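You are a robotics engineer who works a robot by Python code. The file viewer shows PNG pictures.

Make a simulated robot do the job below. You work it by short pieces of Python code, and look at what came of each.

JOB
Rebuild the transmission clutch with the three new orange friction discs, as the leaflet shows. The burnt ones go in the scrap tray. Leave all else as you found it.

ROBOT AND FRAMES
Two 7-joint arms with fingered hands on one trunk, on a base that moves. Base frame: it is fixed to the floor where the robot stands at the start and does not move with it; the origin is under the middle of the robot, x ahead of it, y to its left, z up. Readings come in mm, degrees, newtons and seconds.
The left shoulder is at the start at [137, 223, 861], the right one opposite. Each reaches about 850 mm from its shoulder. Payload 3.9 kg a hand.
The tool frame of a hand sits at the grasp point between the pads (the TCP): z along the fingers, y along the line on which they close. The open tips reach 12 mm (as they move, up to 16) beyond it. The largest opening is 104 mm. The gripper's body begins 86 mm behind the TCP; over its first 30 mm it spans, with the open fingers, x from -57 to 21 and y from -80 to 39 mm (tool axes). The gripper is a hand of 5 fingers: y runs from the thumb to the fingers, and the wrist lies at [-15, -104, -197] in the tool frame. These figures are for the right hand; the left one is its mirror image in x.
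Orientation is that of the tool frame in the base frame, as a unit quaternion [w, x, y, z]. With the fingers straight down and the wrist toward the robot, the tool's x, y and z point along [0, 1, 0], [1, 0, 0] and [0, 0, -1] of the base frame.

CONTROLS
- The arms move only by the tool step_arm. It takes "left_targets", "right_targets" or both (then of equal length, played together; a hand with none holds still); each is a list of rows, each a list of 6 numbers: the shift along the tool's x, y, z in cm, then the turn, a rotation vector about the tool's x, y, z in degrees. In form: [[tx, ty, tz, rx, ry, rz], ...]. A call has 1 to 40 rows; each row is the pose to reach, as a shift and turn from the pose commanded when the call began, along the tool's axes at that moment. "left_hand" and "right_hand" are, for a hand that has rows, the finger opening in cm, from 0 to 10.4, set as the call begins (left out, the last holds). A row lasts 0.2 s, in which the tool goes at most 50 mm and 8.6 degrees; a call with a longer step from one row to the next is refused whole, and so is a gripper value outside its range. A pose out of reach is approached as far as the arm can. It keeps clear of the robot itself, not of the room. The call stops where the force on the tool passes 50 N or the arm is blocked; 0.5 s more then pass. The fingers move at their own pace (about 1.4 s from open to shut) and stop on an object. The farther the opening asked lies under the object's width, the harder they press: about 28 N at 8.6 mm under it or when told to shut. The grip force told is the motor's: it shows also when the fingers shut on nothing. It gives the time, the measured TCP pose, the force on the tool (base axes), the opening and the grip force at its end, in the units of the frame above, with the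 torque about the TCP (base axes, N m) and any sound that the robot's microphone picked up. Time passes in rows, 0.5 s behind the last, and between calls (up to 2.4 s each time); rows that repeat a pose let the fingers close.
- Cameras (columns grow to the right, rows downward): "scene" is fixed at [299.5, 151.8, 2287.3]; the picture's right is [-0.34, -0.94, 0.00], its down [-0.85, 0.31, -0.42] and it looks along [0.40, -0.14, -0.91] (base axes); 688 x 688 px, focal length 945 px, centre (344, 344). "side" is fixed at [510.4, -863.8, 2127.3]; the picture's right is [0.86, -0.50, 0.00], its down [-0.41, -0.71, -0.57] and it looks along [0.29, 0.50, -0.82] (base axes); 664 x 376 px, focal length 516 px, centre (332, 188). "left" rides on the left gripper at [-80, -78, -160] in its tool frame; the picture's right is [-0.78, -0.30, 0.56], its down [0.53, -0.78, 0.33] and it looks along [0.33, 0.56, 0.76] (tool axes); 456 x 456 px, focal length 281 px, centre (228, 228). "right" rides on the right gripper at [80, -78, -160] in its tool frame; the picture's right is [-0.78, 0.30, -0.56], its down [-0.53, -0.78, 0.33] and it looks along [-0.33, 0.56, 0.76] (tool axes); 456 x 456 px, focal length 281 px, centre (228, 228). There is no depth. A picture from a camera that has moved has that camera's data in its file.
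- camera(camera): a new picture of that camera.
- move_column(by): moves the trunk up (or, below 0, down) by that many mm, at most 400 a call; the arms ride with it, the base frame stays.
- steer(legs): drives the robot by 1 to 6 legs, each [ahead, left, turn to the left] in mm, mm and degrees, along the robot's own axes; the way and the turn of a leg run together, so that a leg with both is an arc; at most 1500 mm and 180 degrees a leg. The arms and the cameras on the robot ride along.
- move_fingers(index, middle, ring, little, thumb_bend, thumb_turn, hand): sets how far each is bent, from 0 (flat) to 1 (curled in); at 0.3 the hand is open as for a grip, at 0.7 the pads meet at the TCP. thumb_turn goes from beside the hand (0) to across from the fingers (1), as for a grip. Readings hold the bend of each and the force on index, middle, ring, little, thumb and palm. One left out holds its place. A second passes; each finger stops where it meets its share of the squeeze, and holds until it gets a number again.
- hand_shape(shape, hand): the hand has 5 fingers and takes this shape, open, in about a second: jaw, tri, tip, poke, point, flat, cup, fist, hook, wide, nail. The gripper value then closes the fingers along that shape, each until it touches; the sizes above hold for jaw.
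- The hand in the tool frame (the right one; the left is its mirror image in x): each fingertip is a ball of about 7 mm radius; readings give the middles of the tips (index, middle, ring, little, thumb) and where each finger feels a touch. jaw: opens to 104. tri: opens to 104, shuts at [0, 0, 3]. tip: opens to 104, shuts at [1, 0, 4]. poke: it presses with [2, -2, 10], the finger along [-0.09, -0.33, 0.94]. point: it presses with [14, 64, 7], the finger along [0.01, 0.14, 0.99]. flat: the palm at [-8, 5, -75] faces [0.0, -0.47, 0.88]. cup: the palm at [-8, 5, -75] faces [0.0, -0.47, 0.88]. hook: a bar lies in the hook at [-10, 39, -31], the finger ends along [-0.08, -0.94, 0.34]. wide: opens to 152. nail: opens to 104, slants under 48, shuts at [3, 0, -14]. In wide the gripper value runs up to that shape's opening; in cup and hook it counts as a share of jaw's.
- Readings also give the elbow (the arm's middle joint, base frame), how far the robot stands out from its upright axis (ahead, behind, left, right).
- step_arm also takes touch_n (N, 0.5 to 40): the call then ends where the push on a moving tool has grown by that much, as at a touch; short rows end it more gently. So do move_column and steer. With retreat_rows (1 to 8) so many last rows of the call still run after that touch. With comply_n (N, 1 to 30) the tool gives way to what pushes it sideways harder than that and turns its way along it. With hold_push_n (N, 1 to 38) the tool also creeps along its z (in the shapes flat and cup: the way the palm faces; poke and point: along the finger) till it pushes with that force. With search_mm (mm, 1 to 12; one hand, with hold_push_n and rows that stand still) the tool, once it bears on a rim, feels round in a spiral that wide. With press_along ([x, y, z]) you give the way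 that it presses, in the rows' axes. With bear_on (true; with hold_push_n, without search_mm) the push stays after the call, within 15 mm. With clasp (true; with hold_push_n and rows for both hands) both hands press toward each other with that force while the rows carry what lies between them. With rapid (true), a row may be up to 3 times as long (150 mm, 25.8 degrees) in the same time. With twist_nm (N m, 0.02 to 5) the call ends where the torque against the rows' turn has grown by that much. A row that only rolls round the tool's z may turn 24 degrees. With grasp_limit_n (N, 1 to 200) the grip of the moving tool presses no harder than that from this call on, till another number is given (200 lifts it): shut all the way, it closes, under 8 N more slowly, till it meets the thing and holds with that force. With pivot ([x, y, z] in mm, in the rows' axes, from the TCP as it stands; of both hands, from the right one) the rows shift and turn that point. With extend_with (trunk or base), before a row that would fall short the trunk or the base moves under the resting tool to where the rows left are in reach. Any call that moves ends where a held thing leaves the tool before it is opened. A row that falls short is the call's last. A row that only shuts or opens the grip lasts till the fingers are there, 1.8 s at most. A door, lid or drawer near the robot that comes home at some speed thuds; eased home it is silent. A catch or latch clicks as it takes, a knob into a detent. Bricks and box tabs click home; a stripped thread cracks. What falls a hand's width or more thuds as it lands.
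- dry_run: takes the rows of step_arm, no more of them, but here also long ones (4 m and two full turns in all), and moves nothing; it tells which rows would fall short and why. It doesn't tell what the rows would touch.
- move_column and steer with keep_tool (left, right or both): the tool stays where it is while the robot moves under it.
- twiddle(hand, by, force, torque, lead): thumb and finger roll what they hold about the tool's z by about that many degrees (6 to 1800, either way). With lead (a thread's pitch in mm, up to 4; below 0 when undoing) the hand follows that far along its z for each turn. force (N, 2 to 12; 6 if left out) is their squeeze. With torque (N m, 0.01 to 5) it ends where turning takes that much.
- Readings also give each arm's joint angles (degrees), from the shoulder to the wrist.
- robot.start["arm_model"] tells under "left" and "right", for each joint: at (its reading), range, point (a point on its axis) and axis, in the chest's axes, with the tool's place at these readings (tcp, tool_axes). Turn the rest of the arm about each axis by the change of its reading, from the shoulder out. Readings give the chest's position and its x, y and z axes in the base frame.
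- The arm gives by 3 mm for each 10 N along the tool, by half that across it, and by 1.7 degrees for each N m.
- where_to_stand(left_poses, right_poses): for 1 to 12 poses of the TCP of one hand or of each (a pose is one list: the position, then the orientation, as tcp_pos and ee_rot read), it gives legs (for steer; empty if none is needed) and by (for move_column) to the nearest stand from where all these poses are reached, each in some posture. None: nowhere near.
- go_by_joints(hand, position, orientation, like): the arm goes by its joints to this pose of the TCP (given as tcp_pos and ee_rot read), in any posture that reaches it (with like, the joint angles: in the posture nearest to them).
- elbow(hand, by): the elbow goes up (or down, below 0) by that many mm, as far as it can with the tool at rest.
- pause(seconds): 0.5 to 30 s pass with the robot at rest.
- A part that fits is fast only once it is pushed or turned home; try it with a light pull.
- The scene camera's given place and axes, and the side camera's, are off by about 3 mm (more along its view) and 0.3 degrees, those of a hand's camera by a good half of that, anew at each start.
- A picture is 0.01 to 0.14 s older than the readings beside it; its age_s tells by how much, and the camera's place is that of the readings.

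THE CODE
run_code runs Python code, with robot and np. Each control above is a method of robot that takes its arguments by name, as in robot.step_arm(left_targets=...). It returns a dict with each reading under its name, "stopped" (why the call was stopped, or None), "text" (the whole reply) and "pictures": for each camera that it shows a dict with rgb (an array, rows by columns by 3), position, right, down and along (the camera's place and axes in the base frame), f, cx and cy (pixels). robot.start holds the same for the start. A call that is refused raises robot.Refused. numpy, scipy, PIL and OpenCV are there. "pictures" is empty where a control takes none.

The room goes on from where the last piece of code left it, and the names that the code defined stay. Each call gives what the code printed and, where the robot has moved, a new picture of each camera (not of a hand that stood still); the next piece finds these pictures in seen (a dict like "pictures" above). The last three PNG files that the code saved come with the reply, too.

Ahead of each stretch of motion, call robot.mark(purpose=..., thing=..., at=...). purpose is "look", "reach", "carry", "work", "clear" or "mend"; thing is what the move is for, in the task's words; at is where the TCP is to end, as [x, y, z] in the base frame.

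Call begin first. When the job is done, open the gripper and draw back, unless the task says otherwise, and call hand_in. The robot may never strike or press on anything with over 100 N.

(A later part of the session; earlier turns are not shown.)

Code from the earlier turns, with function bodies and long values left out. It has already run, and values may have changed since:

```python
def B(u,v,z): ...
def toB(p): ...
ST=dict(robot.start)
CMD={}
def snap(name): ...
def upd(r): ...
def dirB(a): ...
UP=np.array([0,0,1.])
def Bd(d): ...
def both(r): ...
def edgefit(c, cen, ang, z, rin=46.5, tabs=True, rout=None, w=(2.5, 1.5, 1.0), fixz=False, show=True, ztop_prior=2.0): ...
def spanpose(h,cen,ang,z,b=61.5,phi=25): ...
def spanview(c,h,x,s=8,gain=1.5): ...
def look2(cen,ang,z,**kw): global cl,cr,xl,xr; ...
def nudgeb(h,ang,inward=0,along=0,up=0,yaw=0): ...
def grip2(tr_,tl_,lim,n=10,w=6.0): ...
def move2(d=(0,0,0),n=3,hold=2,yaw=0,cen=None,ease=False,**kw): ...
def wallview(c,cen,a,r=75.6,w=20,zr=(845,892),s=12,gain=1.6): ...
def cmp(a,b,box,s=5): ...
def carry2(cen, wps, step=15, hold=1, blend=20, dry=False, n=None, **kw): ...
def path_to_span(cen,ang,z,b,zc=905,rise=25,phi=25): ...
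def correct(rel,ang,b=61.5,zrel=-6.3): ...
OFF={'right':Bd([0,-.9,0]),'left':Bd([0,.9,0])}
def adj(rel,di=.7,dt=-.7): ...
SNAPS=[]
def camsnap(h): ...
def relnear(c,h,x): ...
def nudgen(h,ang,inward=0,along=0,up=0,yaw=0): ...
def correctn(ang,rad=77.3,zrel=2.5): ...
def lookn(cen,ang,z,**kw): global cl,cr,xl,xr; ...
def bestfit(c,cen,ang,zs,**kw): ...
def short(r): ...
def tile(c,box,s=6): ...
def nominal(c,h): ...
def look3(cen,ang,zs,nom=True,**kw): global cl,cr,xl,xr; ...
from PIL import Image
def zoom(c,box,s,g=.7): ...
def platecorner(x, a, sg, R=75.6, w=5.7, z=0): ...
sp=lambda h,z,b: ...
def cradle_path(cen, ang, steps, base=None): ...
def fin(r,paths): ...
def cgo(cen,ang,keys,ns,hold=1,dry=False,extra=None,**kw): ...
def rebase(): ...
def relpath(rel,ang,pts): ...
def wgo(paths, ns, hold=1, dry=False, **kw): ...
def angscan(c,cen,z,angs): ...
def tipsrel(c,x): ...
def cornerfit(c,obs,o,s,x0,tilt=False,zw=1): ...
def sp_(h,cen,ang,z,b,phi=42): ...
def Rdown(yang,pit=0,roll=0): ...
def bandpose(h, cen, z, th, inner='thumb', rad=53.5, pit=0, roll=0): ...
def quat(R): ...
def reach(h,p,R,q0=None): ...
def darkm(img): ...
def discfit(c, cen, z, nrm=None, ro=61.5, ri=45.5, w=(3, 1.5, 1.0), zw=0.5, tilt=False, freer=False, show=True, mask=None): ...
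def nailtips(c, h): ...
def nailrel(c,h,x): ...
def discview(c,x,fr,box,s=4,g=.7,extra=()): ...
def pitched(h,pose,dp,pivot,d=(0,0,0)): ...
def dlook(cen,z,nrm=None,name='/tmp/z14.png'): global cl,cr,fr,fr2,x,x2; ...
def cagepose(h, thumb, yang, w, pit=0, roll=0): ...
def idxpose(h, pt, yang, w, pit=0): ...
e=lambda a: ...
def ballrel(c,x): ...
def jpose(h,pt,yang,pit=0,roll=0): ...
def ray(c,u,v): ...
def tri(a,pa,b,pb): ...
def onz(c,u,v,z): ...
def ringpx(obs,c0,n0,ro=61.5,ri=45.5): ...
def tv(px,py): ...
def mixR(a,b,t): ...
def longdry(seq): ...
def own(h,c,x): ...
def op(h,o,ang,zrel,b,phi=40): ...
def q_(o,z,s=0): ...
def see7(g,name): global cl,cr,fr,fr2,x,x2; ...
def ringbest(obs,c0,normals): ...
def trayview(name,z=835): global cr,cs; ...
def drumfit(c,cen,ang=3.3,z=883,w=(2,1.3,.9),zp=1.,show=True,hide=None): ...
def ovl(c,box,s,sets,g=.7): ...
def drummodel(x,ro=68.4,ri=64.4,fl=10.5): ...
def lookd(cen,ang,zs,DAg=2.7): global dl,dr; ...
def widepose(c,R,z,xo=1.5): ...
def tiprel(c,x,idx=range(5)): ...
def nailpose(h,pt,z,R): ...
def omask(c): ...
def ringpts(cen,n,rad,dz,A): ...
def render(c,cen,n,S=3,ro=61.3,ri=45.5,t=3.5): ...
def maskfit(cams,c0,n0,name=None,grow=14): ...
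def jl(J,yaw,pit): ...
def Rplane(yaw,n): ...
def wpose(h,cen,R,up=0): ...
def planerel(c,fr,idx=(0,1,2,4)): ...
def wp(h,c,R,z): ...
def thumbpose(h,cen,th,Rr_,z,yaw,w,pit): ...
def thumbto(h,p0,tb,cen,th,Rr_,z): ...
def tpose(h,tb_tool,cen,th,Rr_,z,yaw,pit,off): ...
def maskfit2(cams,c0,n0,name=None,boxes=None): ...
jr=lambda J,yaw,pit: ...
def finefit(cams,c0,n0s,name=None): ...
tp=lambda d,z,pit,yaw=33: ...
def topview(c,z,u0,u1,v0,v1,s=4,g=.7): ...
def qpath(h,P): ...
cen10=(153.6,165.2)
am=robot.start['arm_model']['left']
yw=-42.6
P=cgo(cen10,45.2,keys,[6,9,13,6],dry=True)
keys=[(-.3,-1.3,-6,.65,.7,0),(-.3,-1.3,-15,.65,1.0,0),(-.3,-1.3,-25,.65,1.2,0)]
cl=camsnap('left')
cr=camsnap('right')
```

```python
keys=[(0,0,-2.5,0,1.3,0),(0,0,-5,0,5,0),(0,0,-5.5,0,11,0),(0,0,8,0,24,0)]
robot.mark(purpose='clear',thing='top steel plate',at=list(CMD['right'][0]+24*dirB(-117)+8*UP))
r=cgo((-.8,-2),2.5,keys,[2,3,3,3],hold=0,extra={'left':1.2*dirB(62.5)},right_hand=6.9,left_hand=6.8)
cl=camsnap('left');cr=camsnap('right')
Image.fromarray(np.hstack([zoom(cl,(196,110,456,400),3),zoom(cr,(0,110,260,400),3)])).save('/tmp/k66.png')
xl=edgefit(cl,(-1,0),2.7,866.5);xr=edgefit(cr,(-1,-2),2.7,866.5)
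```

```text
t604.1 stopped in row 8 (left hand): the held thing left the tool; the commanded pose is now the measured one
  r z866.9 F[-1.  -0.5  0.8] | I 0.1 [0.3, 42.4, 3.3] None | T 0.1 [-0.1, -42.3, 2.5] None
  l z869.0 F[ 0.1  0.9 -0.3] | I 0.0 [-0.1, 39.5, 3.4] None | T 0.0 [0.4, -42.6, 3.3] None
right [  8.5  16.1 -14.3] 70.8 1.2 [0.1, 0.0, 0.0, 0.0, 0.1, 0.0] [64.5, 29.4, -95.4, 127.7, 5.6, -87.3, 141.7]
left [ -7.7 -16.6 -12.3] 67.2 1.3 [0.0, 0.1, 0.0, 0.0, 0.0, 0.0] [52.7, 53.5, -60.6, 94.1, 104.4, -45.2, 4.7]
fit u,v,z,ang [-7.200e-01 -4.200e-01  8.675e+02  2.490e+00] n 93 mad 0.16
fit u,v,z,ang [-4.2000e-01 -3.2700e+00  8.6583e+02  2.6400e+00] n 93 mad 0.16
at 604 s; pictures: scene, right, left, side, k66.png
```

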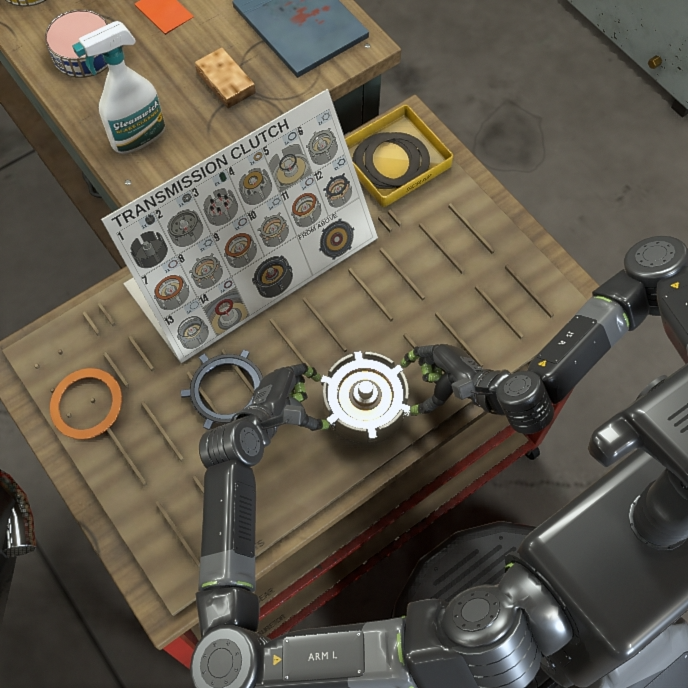

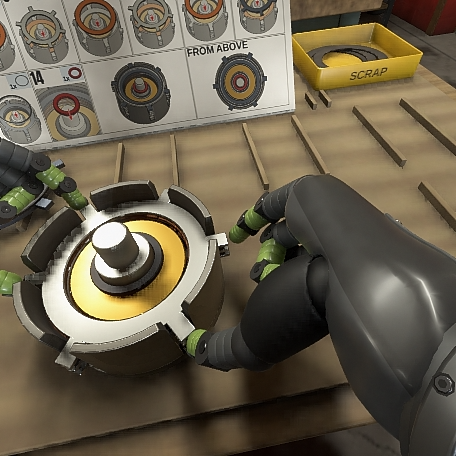

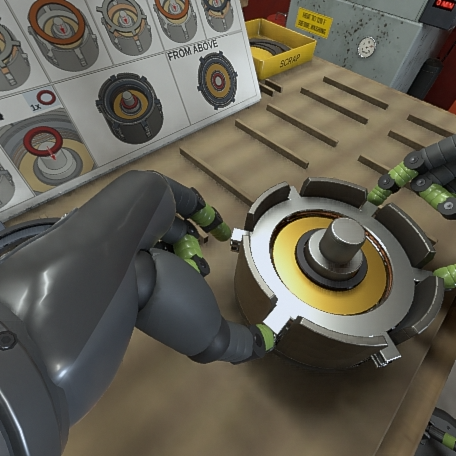

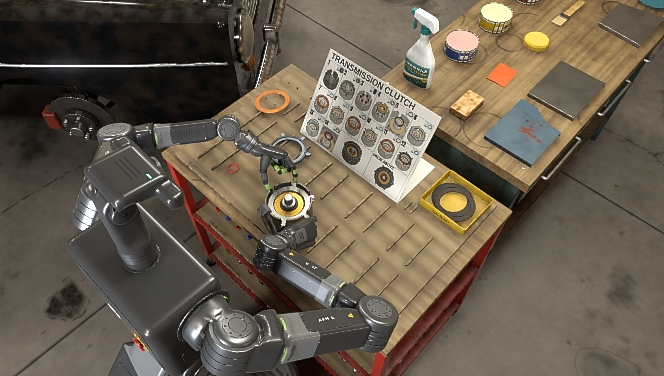

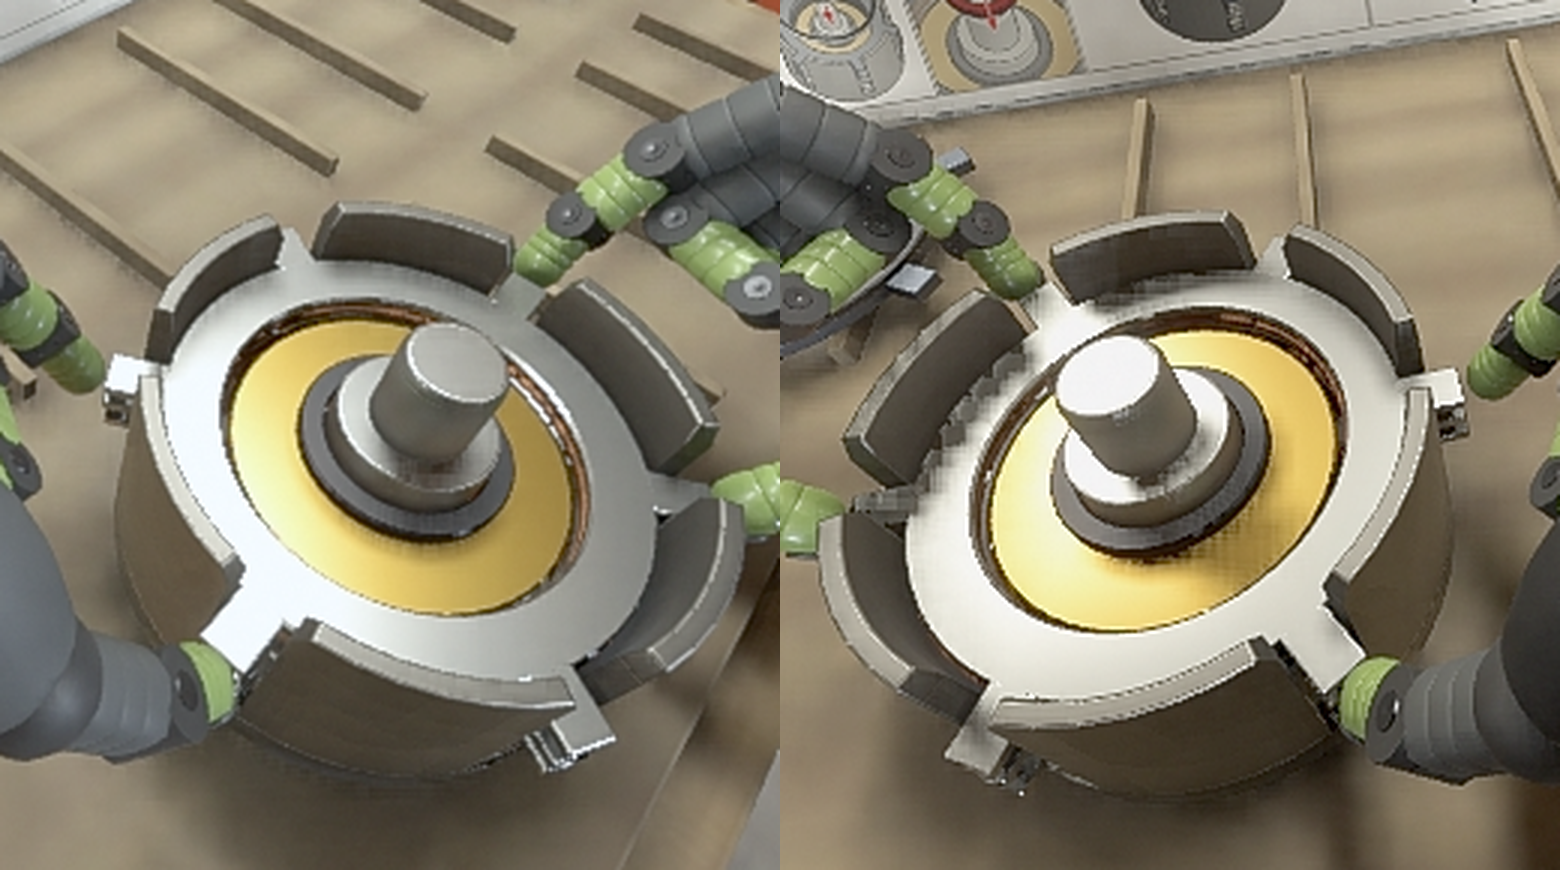

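```python
S=[(h,c) for h,c in SNAPS if 586<c['clock']<593]
print([(h,c['clock']) for h,c in S])
cL=[c for h,c in S if h=='left'][1];cR=[c for h,c in S if h=='right'][1]
cs=snap('scene');cd=snap('side')
cC,nC=finefit([cL,cR,cs],B(271.5,371.5,824),[UP+.13*dirB(90)],'k67.png')
ims=[topview(c,823,150,380,250,470,s=4)[0] for c in(cL,cs)]
Image.fromarray(np.hstack(ims)).save('k68.png')
print(ST['chest position'],ST['chest axes'],ST['trunk travel left (down, up)'])
print(toB(np.array(ST['chest position'])))
```

```text
[('left', 587.5), ('right', 587.5), ('left', 589.1), ('right', 589.1), ('left', 592.0), ('right', 592.0)]
centre [273.6 372.1 823.4] tilt 7.6 dir 82.4 low [281.3 432.3 815.3] high [265.9 311.8 831.5] score 14964
[405.9, -286.2, 1158.1] [[0.9562, 0.288, -0.0518], [-0.2884, 0.9575, -0.0009], [0.0494, 0.0158, 0.9987]] [-274.0, 117.0]
[-459.03141592  -79.53225254 1158.1       ]
at 604 s; pictures: k68.png
```

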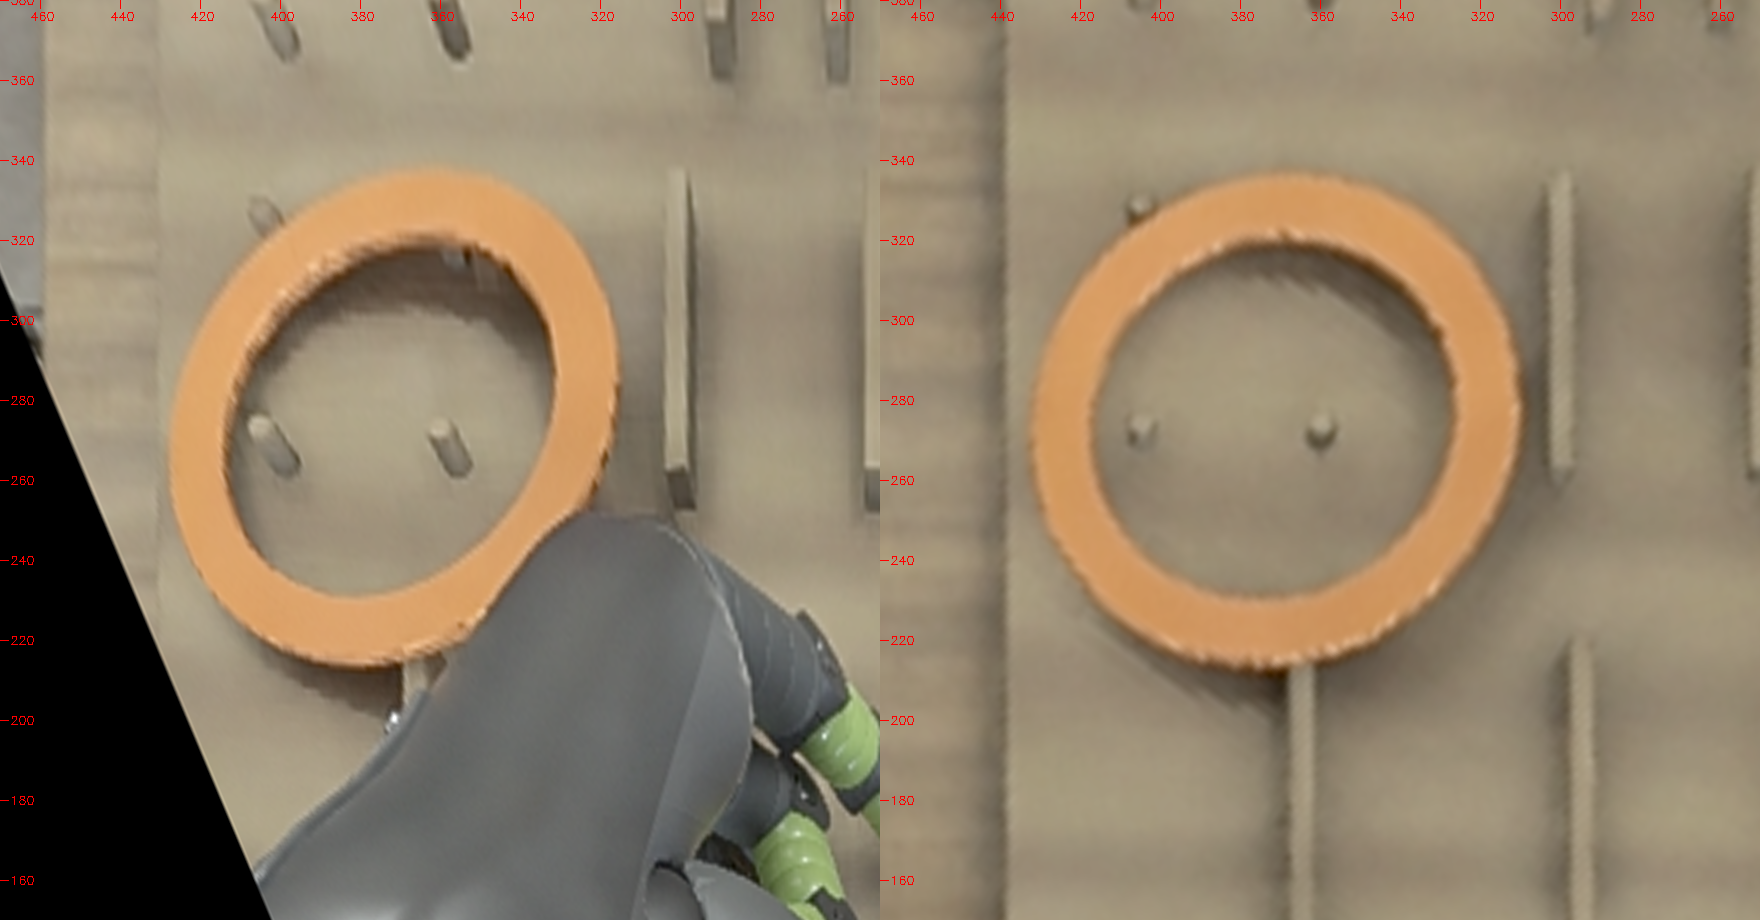

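```python
cC=np.array([273.6,372.1]);tbl=np.array([-1.1,-29.6,-14.8]);cP=(155.5,170.3)
tl=lambda Rr_,z,pit,th=-148,yaw=36,off=OFF['left']: tpose('left',tbl,cC,th,Rr_,z,yaw,pit,off)
pl,Rl=CMD['left'];pr,Rr=CMD['right']
hvC=tl(76,834,-8)
WL=[(pl+22*dirB(62.5)+18*UP,Rl),(B(120,200,915),mixR(Rl,hvC[1],.55)),(tl(85,885,-8)[0],hvC[1])]
RP=sp_('right',cP,30.2,830,62,28)[1]
WR=[(pr+22*dirB(-117.5)+18*UP,Rr),(B(-15,-150,910),mixR(Rr,RP,.6)),(B(20,-200,925),RP)]
print(np.degrees((hvC[1]*Rl.inv()).magnitude()))
seq=WL+[hvC,tl(69,821,-8),tl(44,850,-2),jpose('left',(262,385,905),30,-4),jpose('left',(250,385,950),25,-6)]
longdry({'left':seq});print(qpath('left',seq).round())
longdry({'right':WR});print(qpath('right',WR).round())
```

```text
76.80027830108159
every row is in reach
left fingertips at the last pose, as now bent (base frame): [[986.0, 391.0, 939.0], [944.0, 366.0, 986.0], [930.0, 375.0, 994.0], [922.0, 382.0, 1000.0], [925.0, 337.0, 931.0]]
[[ 54.  54. -59.  91. 108. -49.   2.   0.]
 [ 62.  56. -57.  96.  59. -61.  51.   0.]
 [ 70.  42. -65.  62.  32. -64.  62.   0.]
 [ 67.  38. -66.  53.  31. -57.  62.   0.]
 [ 67.  36. -67.  49.  31. -54.  61.   0.]
 [ 74.  27. -62.  27.  40. -53.  43.   0.]
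 [ 77.  33. -61.  33.  44. -54.  34.   0.]
 [ 77.  40. -60.  47.  46. -58.  32.   0.]]
every row is in reach
right fingertips at the last pose, as now bent (base frame): [[940.0, -252.0, 924.0], [905.0, -296.0, 965.0], [907.0, -314.0, 964.0], [910.0, -327.0, 965.0], [860.0, -277.0, 923.0]]
[[ 66.  33. -94. 133.   7. -88. 141.   0.]
 [ 78.  51. -93. 131.  27. -62. 117.   0.]
 [ 86.  58. -95. 122.  49. -47.  89.   0.]]
at 604 s; pictures: scene, side
```

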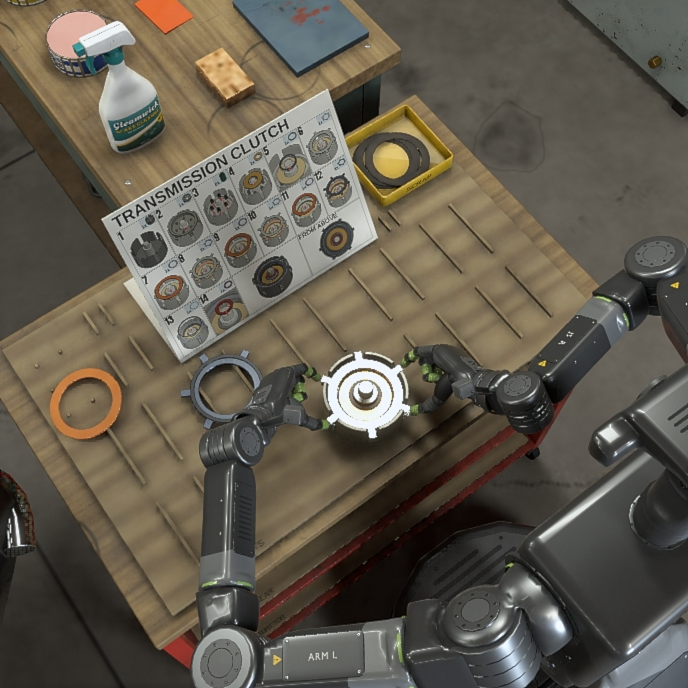

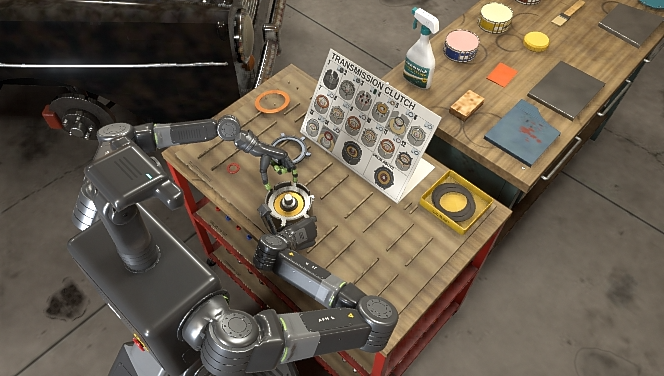

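```python
robot.mark(purpose='reach',thing='new friction disc',at=hvC[0].tolist())
r=wgo({'left':WL,'right':WR},[3,7,7],hold=0)
upd(robot.hand_shape(shape='nail',hand='left'))
r=wgo({'left':[hvC]},[5],hold=2,left_hand=4.4,grasp_limit_n=8)
cl=camsnap('left')
x,fr=discfit(cl,cC,825.2,nrm=(.018,.132),tilt=True)
ballrel(cl,x);planerel(cl,fr,(0,4))
Image.fromarray(discview(cl,x,fr,(116,100,456,440),3,extra=[cl['tips'][0],cl['tips'][4]])).save('k69.png')
```

```text
t608.2 
  r z926.5 F[0.3 0.5 0.2] | I 0.0 [0.3, 42.4, 3.3] None | T 0.0 [-0.1, -42.3, 2.5] None
  l z875.9 F[ 0.2 -0.8  0.9] | I 0.1 [0.4, 41.3, 3.9] None | T 0.0 [0.4, -42.6, 3.3] None
left [-0.4 -1.5  1.4] 68.1 0.1 [0.1, 0.0, 0.1, 0.1, 0.0, 0.1] [72.5, 43.0, -70.7, 63.1, 34.9, -63.3, 64.1]
right [ 1.1 -1.2  1.9] 71.3 0.0 [0.0, 0.1, 0.0, 0.0, 0.0, 0.0] [87.6, 58.4, -96.5, 122.6, 48.6, -46.6, 89.2]
t 611.6 [232.6 351.6 826.5] F [-0.05, 0.15, -0.02] M [0.0, 0.0, -0.03] w 43.4 g 0.1 
      0 0.0 tip [-1.0, 29.6, -13.9] touch None
      1 0.0 tip [8.9, -4.6, -46.6] touch None
      4 0.0 tip [-1.0, -30.0, -15.6] touch None
[-1.3 -0.5  3.1] [-0.5, 0.2, -0.2] [69.2, 39.5, -72.1, 54.9, 33.4, -55.9, 65.0]
disc [273.3 371.4 825.3] slope [2.1 7.1] r [61.5 45.5] n 97 mad 0.13
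  ball I R 16.2 th -165.0 z vs top 20.8
  ball T R 74.6 th -148.5 z vs top 14.1
  tip 0 R 17.7 th -157.7 above top 19.6 [257.7 367.2 846.2]
  tip 4 R 75.6 th -147.7 above top 6.9 [209.7 332.4 839.4]
at 612 s; pictures: scene, right, left, side, k69.png
```

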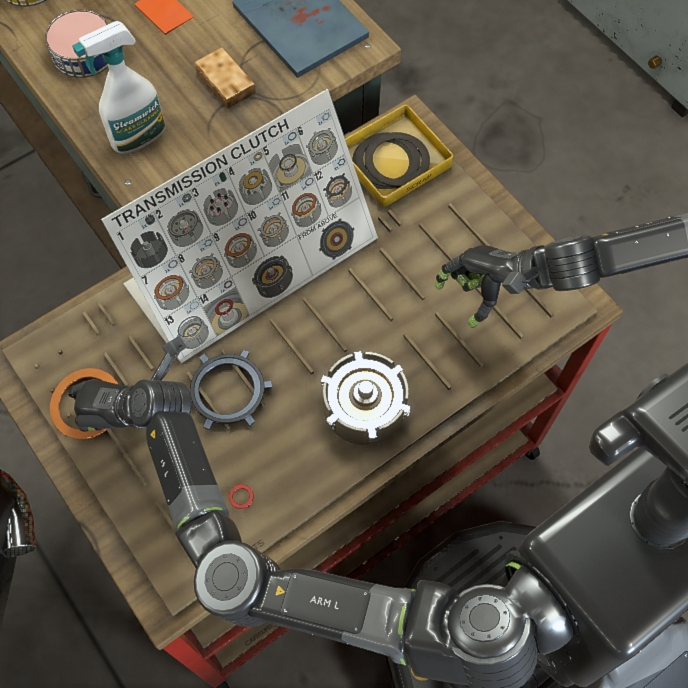

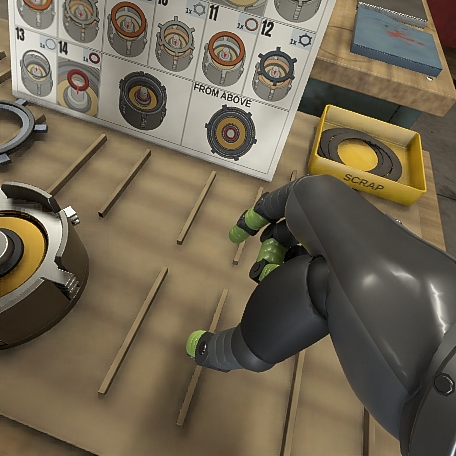

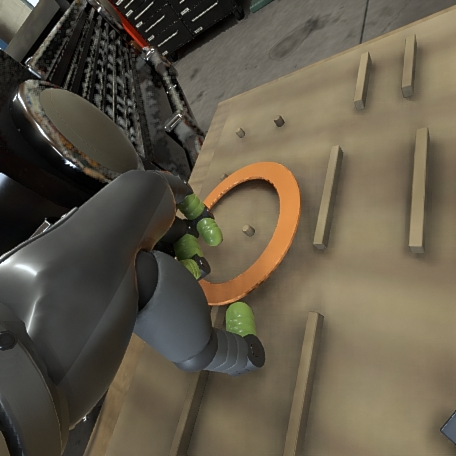

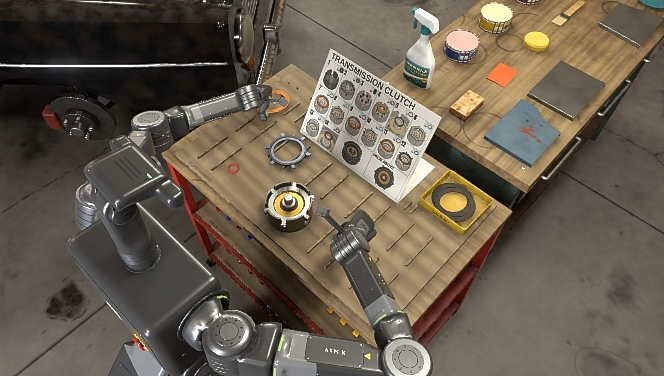

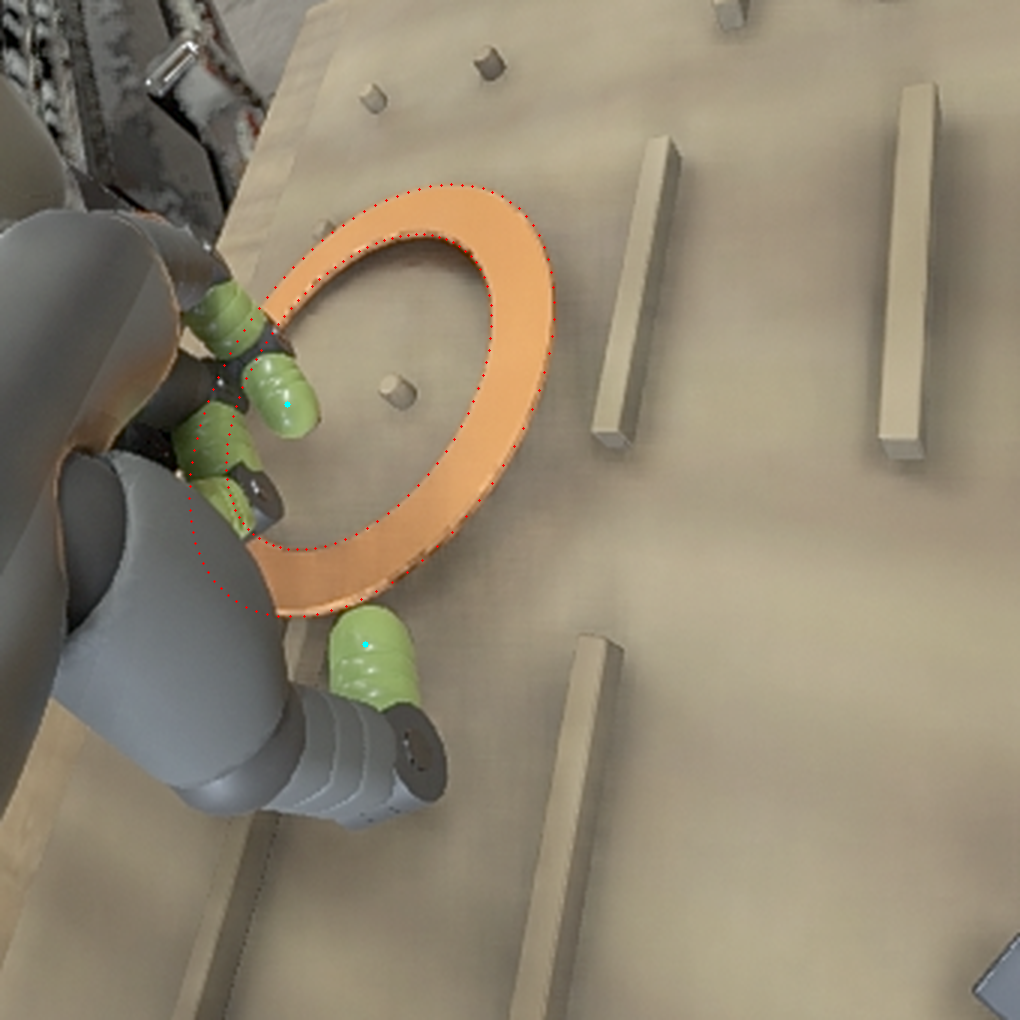

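```python
xC=x.copy();tbl=np.array(ST['left_fingertips'][4]);p0,R0=CMD['left']
offL=p0+R0.apply(tbl)-cl['tips'][4];print(offL.round(1))
cC=xC[:2];tl=lambda Rr_,z,pit,th=-148,yaw=36: tpose('left',tbl,cC,th,Rr_,z,yaw,pit,offL)
W=[tl(73,828,-8),tl(69,821,-8)]
robot.mark(purpose='reach',thing='new friction disc',at=W[-1][0].tolist())
r=wgo({'left':W},[3,3],hold=0,touch_n=2.5)
cl=camsnap('left')
x,fr=discfit(cl,cC,825.3,nrm=xC[3:5],tilt=True)
ballrel(cl,x);planerel(cl,fr,(0,4))
Image.fromarray(discview(cl,x,fr,(116,100,456,440),3,extra=[cl['tips'][0],cl['tips'][4]])).save('k70.png')
```

```text
[-1.  -0.2 -4.7]
t 613.5 [239.5 351.7 809. ] F None M [0.0, 0.03, 0.03] w 43.4 g 0.1 stopped in row 6 (left hand): the force on the tool changed by as much as was asked; the commanded pose now lies on the row's line, as far along as the tool got
      0 0.1 tip [-1.0, 29.6, -13.9] touch None
      1 0.1 tip [8.9, -4.6, -46.6] touch None
      4 1.1 tip [-1.0, -30.0, -15.6] touch [2.4, -33.3, -6.2]
[ 0.5 -2.7  4. ] [-0.4, 0.0, 1.0] [68.3, 36.9, -72.0, 49.8, 32.9, -52.9, 64.3]
disc [273.3 371.2 826.4] slope [2.2 7.1] r [61.5 45.5] n 92 mad 0.15
  ball I R 10.1 th -162.2 z vs top 1.5
  ball T R 68.9 th -146.7 z vs top -5.2
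  tip 0 R 10.1 th -161.4 above top 0.7 [263.7 368.1 827.9]
  tip 4 R 68.0 th -147.1 above top -12.0 [215.7 333.3 821.2]
at 614 s; pictures: scene, left, side, k70.png
```

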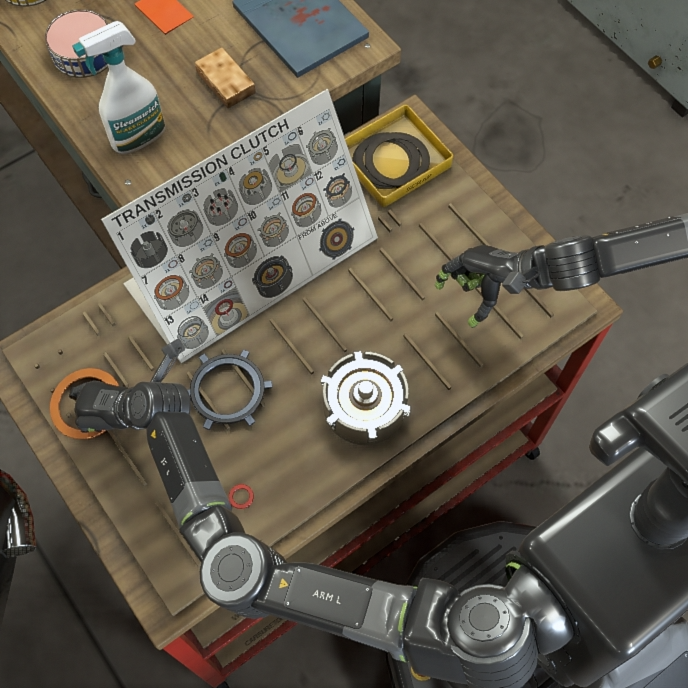

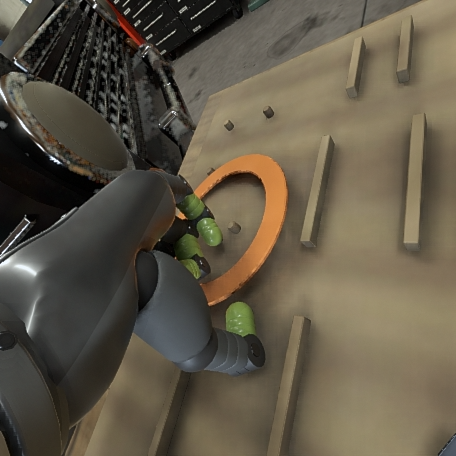

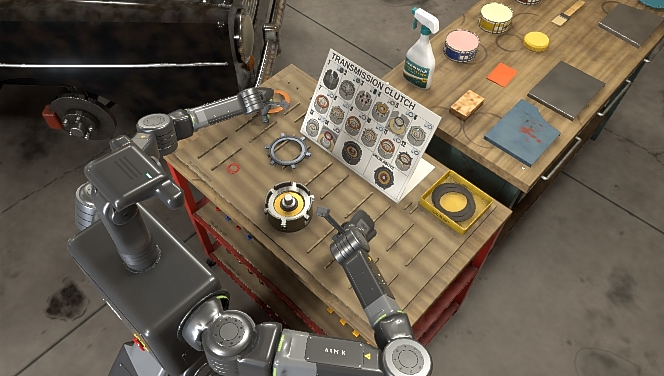

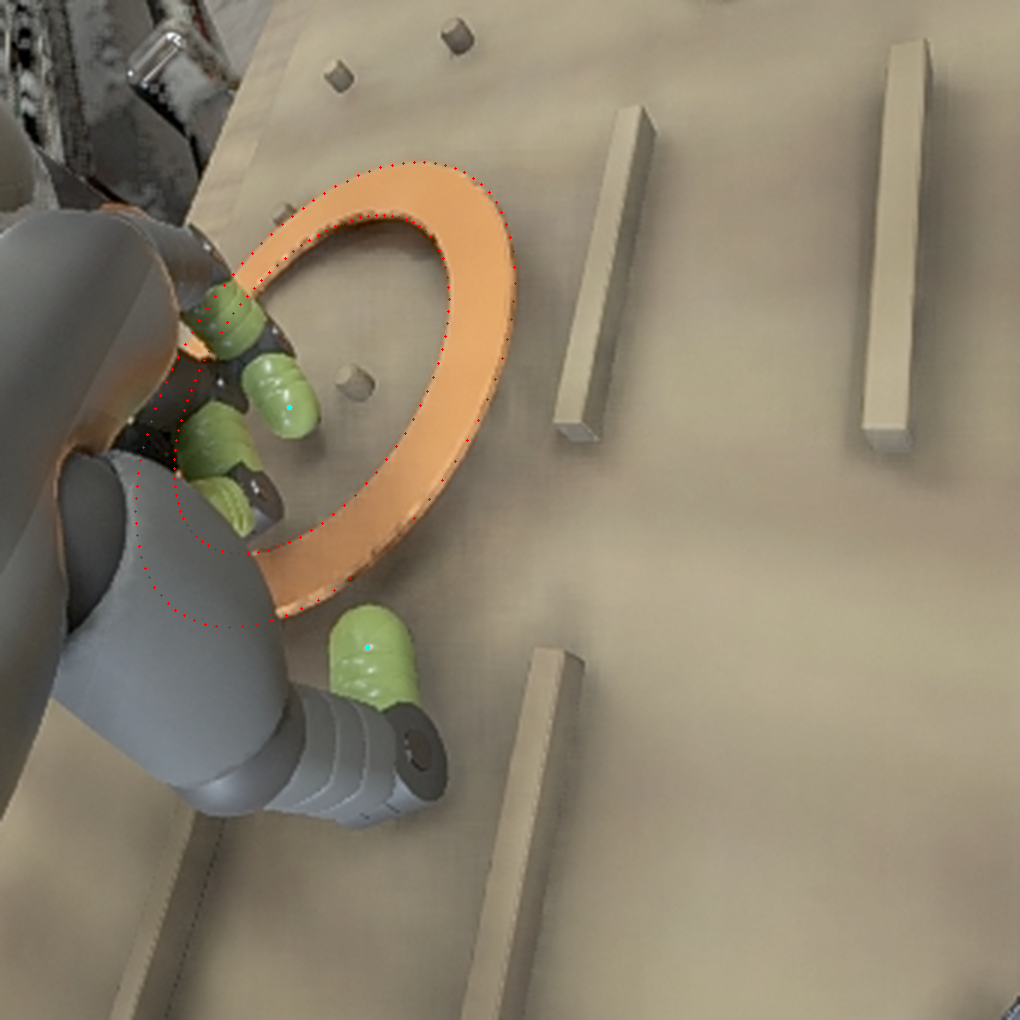

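```python
p0,R0=CMD['left'];offL=p0+R0.apply(tbl)-cl['tips'][4];print(offL.round(1))
cC=x[:2]
K=[tl(R_,z_,p_,-147) for R_,z_,p_ in((63,822.8,-8),(51,823.2,-8),(46,833,-7),(42,850,-5))]
robot.mark(purpose='reach',thing='new friction disc',at=K[-1][0].tolist())
r=wgo({'left':K},[2,3,2,3],hold=0)
cl=camsnap('left')
Image.fromarray(zoom(cl,(116,130,356,400),4)).save('k71.png')
```

```text
[-1.1 -1.4 -0.9]
t 615.9 [260.4 368.1 834.7] F None M [-0.01, 0.01, -0.03] w 44.1 g 0.2 
      0 0.1 tip [-1.0, 29.6, -13.9] touch None
      1 0.0 tip [8.9, -4.6, -46.6] touch None
      4 0.2 tip [-0.3, -29.9, -15.1] touch [0.4, -26.3, -22.1]
[-0.9  1.7 -1.4] [0.0, -0.4, 0.2] [73.4, 31.5, -69.2, 35.6, 40.3, -51.3, 51.0]
at 616 s; pictures: scene, left, side, k71.png
```

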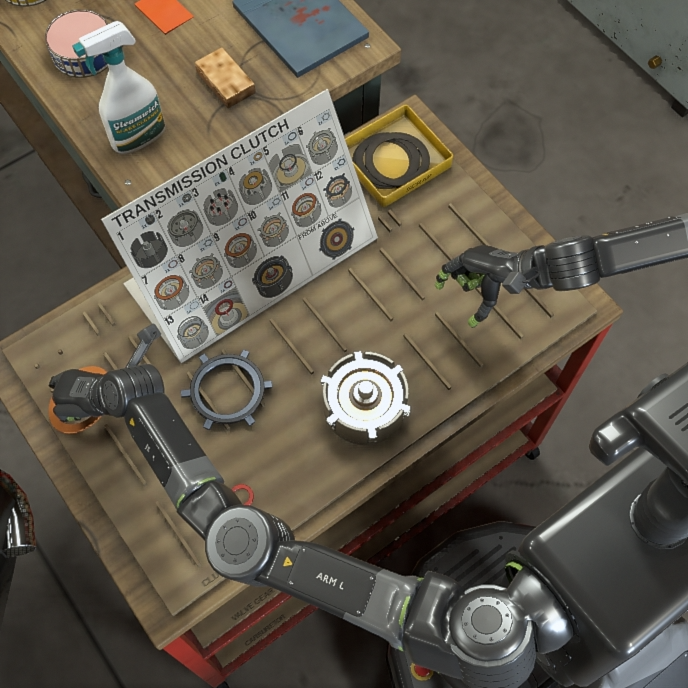

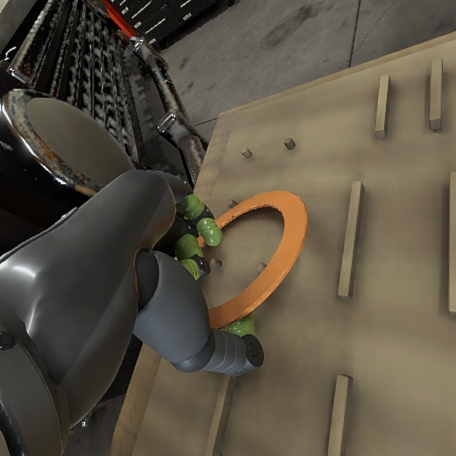

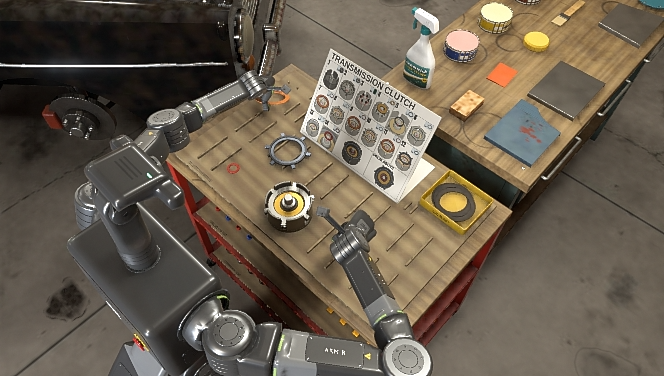

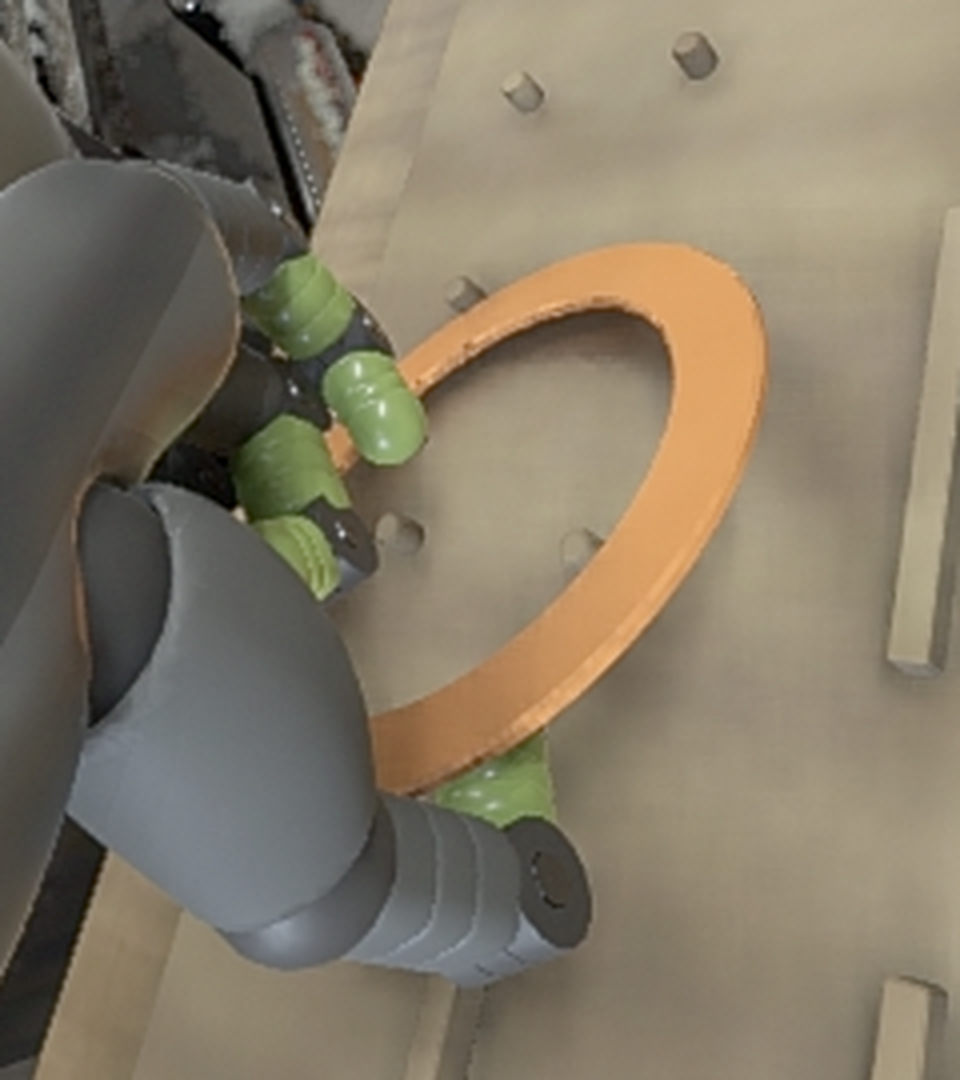

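```python
p0,R0=CMD['left']
r=wgo({'left':[(p0+2*UP+2*dirB(36),R0),(p0+6*UP+4*dirB(36),R0)]},[4,6],hold=2,left_hand=0,grasp_limit_n=8)
cl=camsnap('left')
Image.fromarray(zoom(cl,(116,130,356,400),4)).save('k72.png')
```

```text
t 620.8 [264.2 371.4 841.8] F [-0.29, -0.02, -0.33] M [-0.01, 0.02, -0.01] w 0.2 g 8.2 
      0 0.0 tip [-6.3, -0.7, -14.9] touch None
      1 0.0 tip [7.9, -3.2, -58.6] touch None
      4 0.2 tip [-3.1, -9.9, -16.3] touch None
[-0.4  2.7 -0.4] [-0.7, -0.8, -0.3] [74.3, 30.7, -68.8, 33.4, 40.9, -51.0, 49.2]
at 621 s; pictures: scene, left, side, k72.png
```

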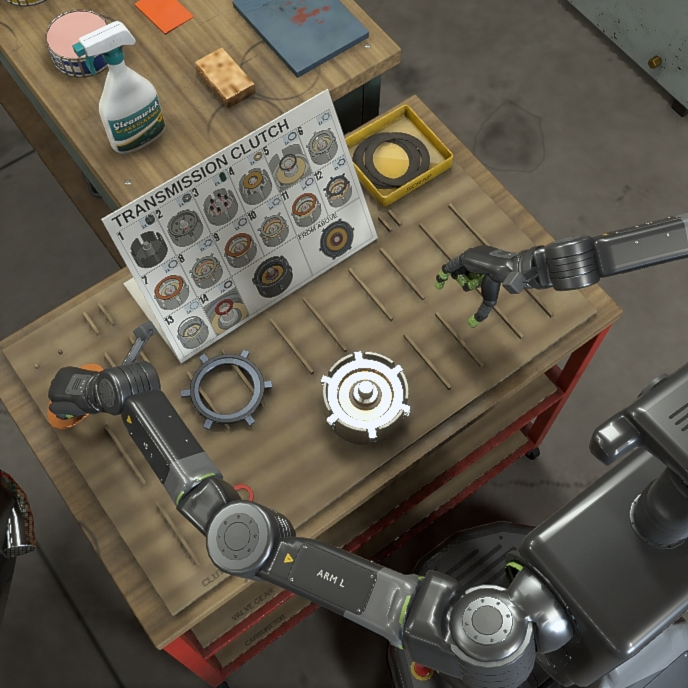

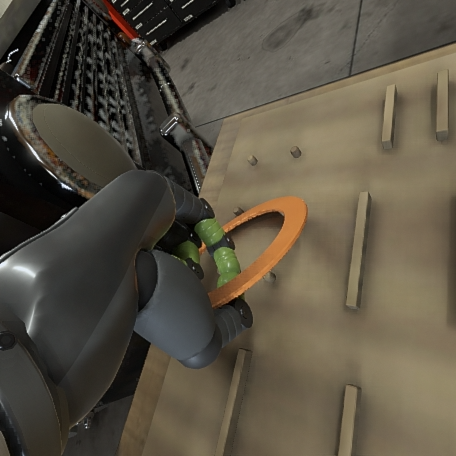

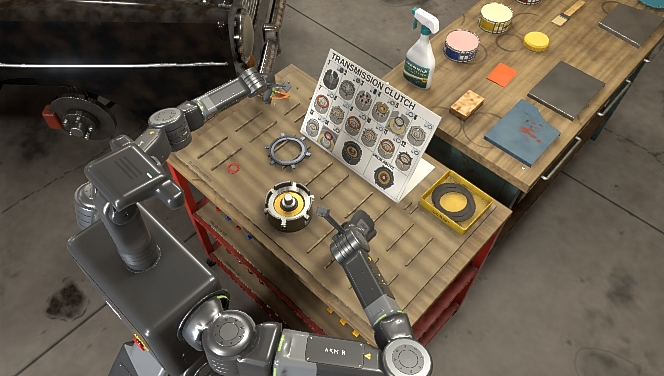

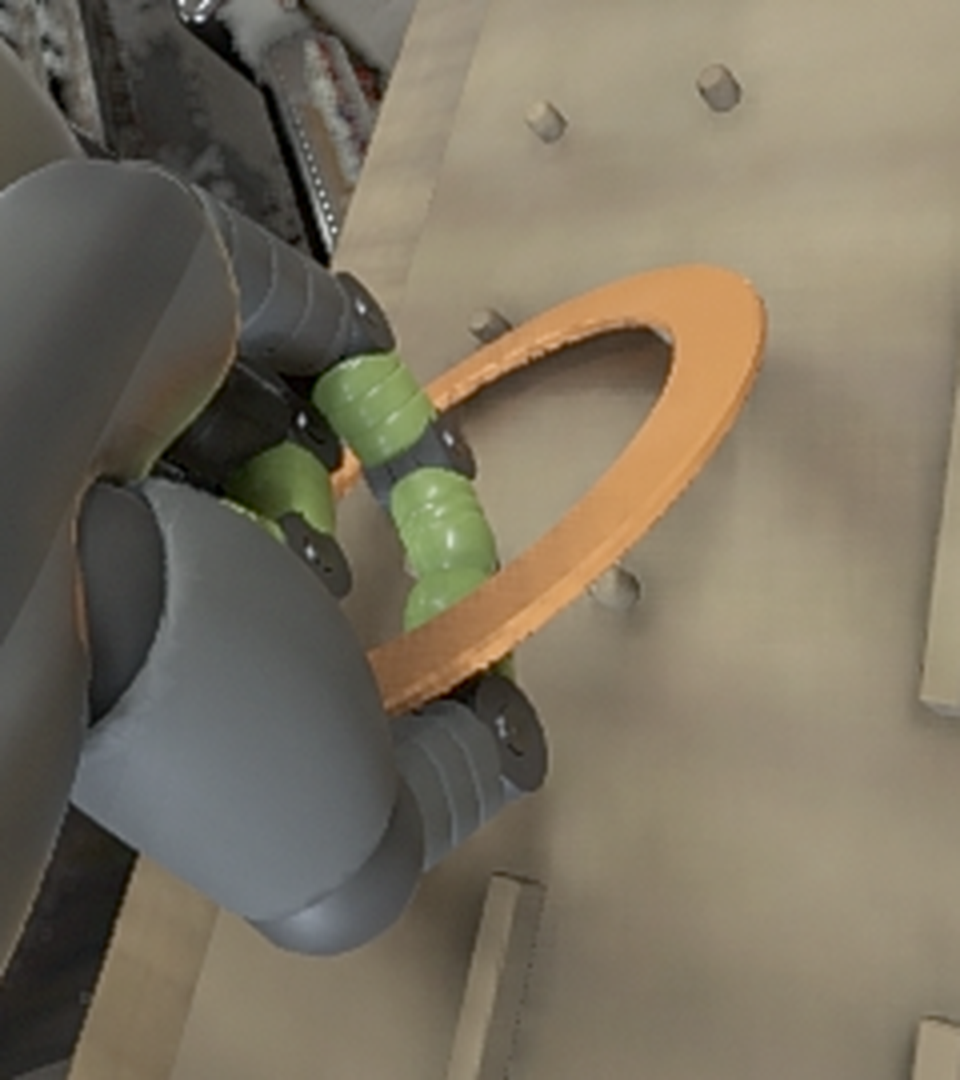

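```python
jL=lambda J,yaw,pit: jpose('left',J,yaw,pit)
W=[jL((275,380,890),33,-9),jL((284,388,918),29,-13),jL((255,372,965),20,-13),jL((160,250,1008),-5,-10),jL((60,60,1018),-32,-8),jL((31,-9,1017),-39,-8)]
longdry({'left':W});print(qpath('left',W).round())
robot.mark(purpose='carry',thing='new friction disc',at=W[-1][0].tolist())
r=wgo({'left':W},[3,3,4,7,8,5],hold=2)
cl=camsnap('left');cr=camsnap('right');cs=snap('scene');cd=snap('side')
cen,n=finefit([cl,cs,cd],B(33,-10,978),[dirB(a)+.02*UP for a in(-40,-25,-10,5)],'k73.png')
```

```text
every row is in reach
left fingertips at the last pose, as now bent (base frame): [[856.0, -82.0, 1016.0], [853.0, -66.0, 1060.0], [858.0, -48.0, 1065.0], [860.0, -37.0, 1070.0], [848.0, -75.0, 1016.0]]
[[ 77.  32. -68.  33.  41. -48.  45.   0.]
 [ 78.  34. -68.  36.  42. -45.  41.   0.]
 [ 78.  45. -67.  56.  47. -51.  36.   0.]
 [ 78.  58. -66.  90.  61. -58.  29.   0.]
 [ 79.  51. -68. 112.  65. -64.  29.   0.]
 [ 80.  43. -70. 115.  63. -66.  33.   0.]]
t 627.3 [  35.5   -6.8 1002.8] F [-0.09, -0.1, -0.69] M [0.0, -0.02, 0.02] w 0.2 g 8.5 
      0 0.0 tip [-6.3, -0.7, -14.9] touch None
      1 0.0 tip [7.9, -3.2, -58.6] touch None
      4 0.1 tip [-3.1, -9.9, -16.3] touch None
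[-0.8  1.5 -0.1] [0.3, 0.8, -1.2] [79.5, 43.1, -69.0, 115.8, 62.6, -66.5, 32.9]
centre [ 24.3   2.  971.6] tilt 92.3 dir -42.8 low [ 22.2   3.4 910.3] high [2.6500e+01 7.0000e-01 1.0328e+03] score 2624
at 628 s; pictures: scene, left, side
```

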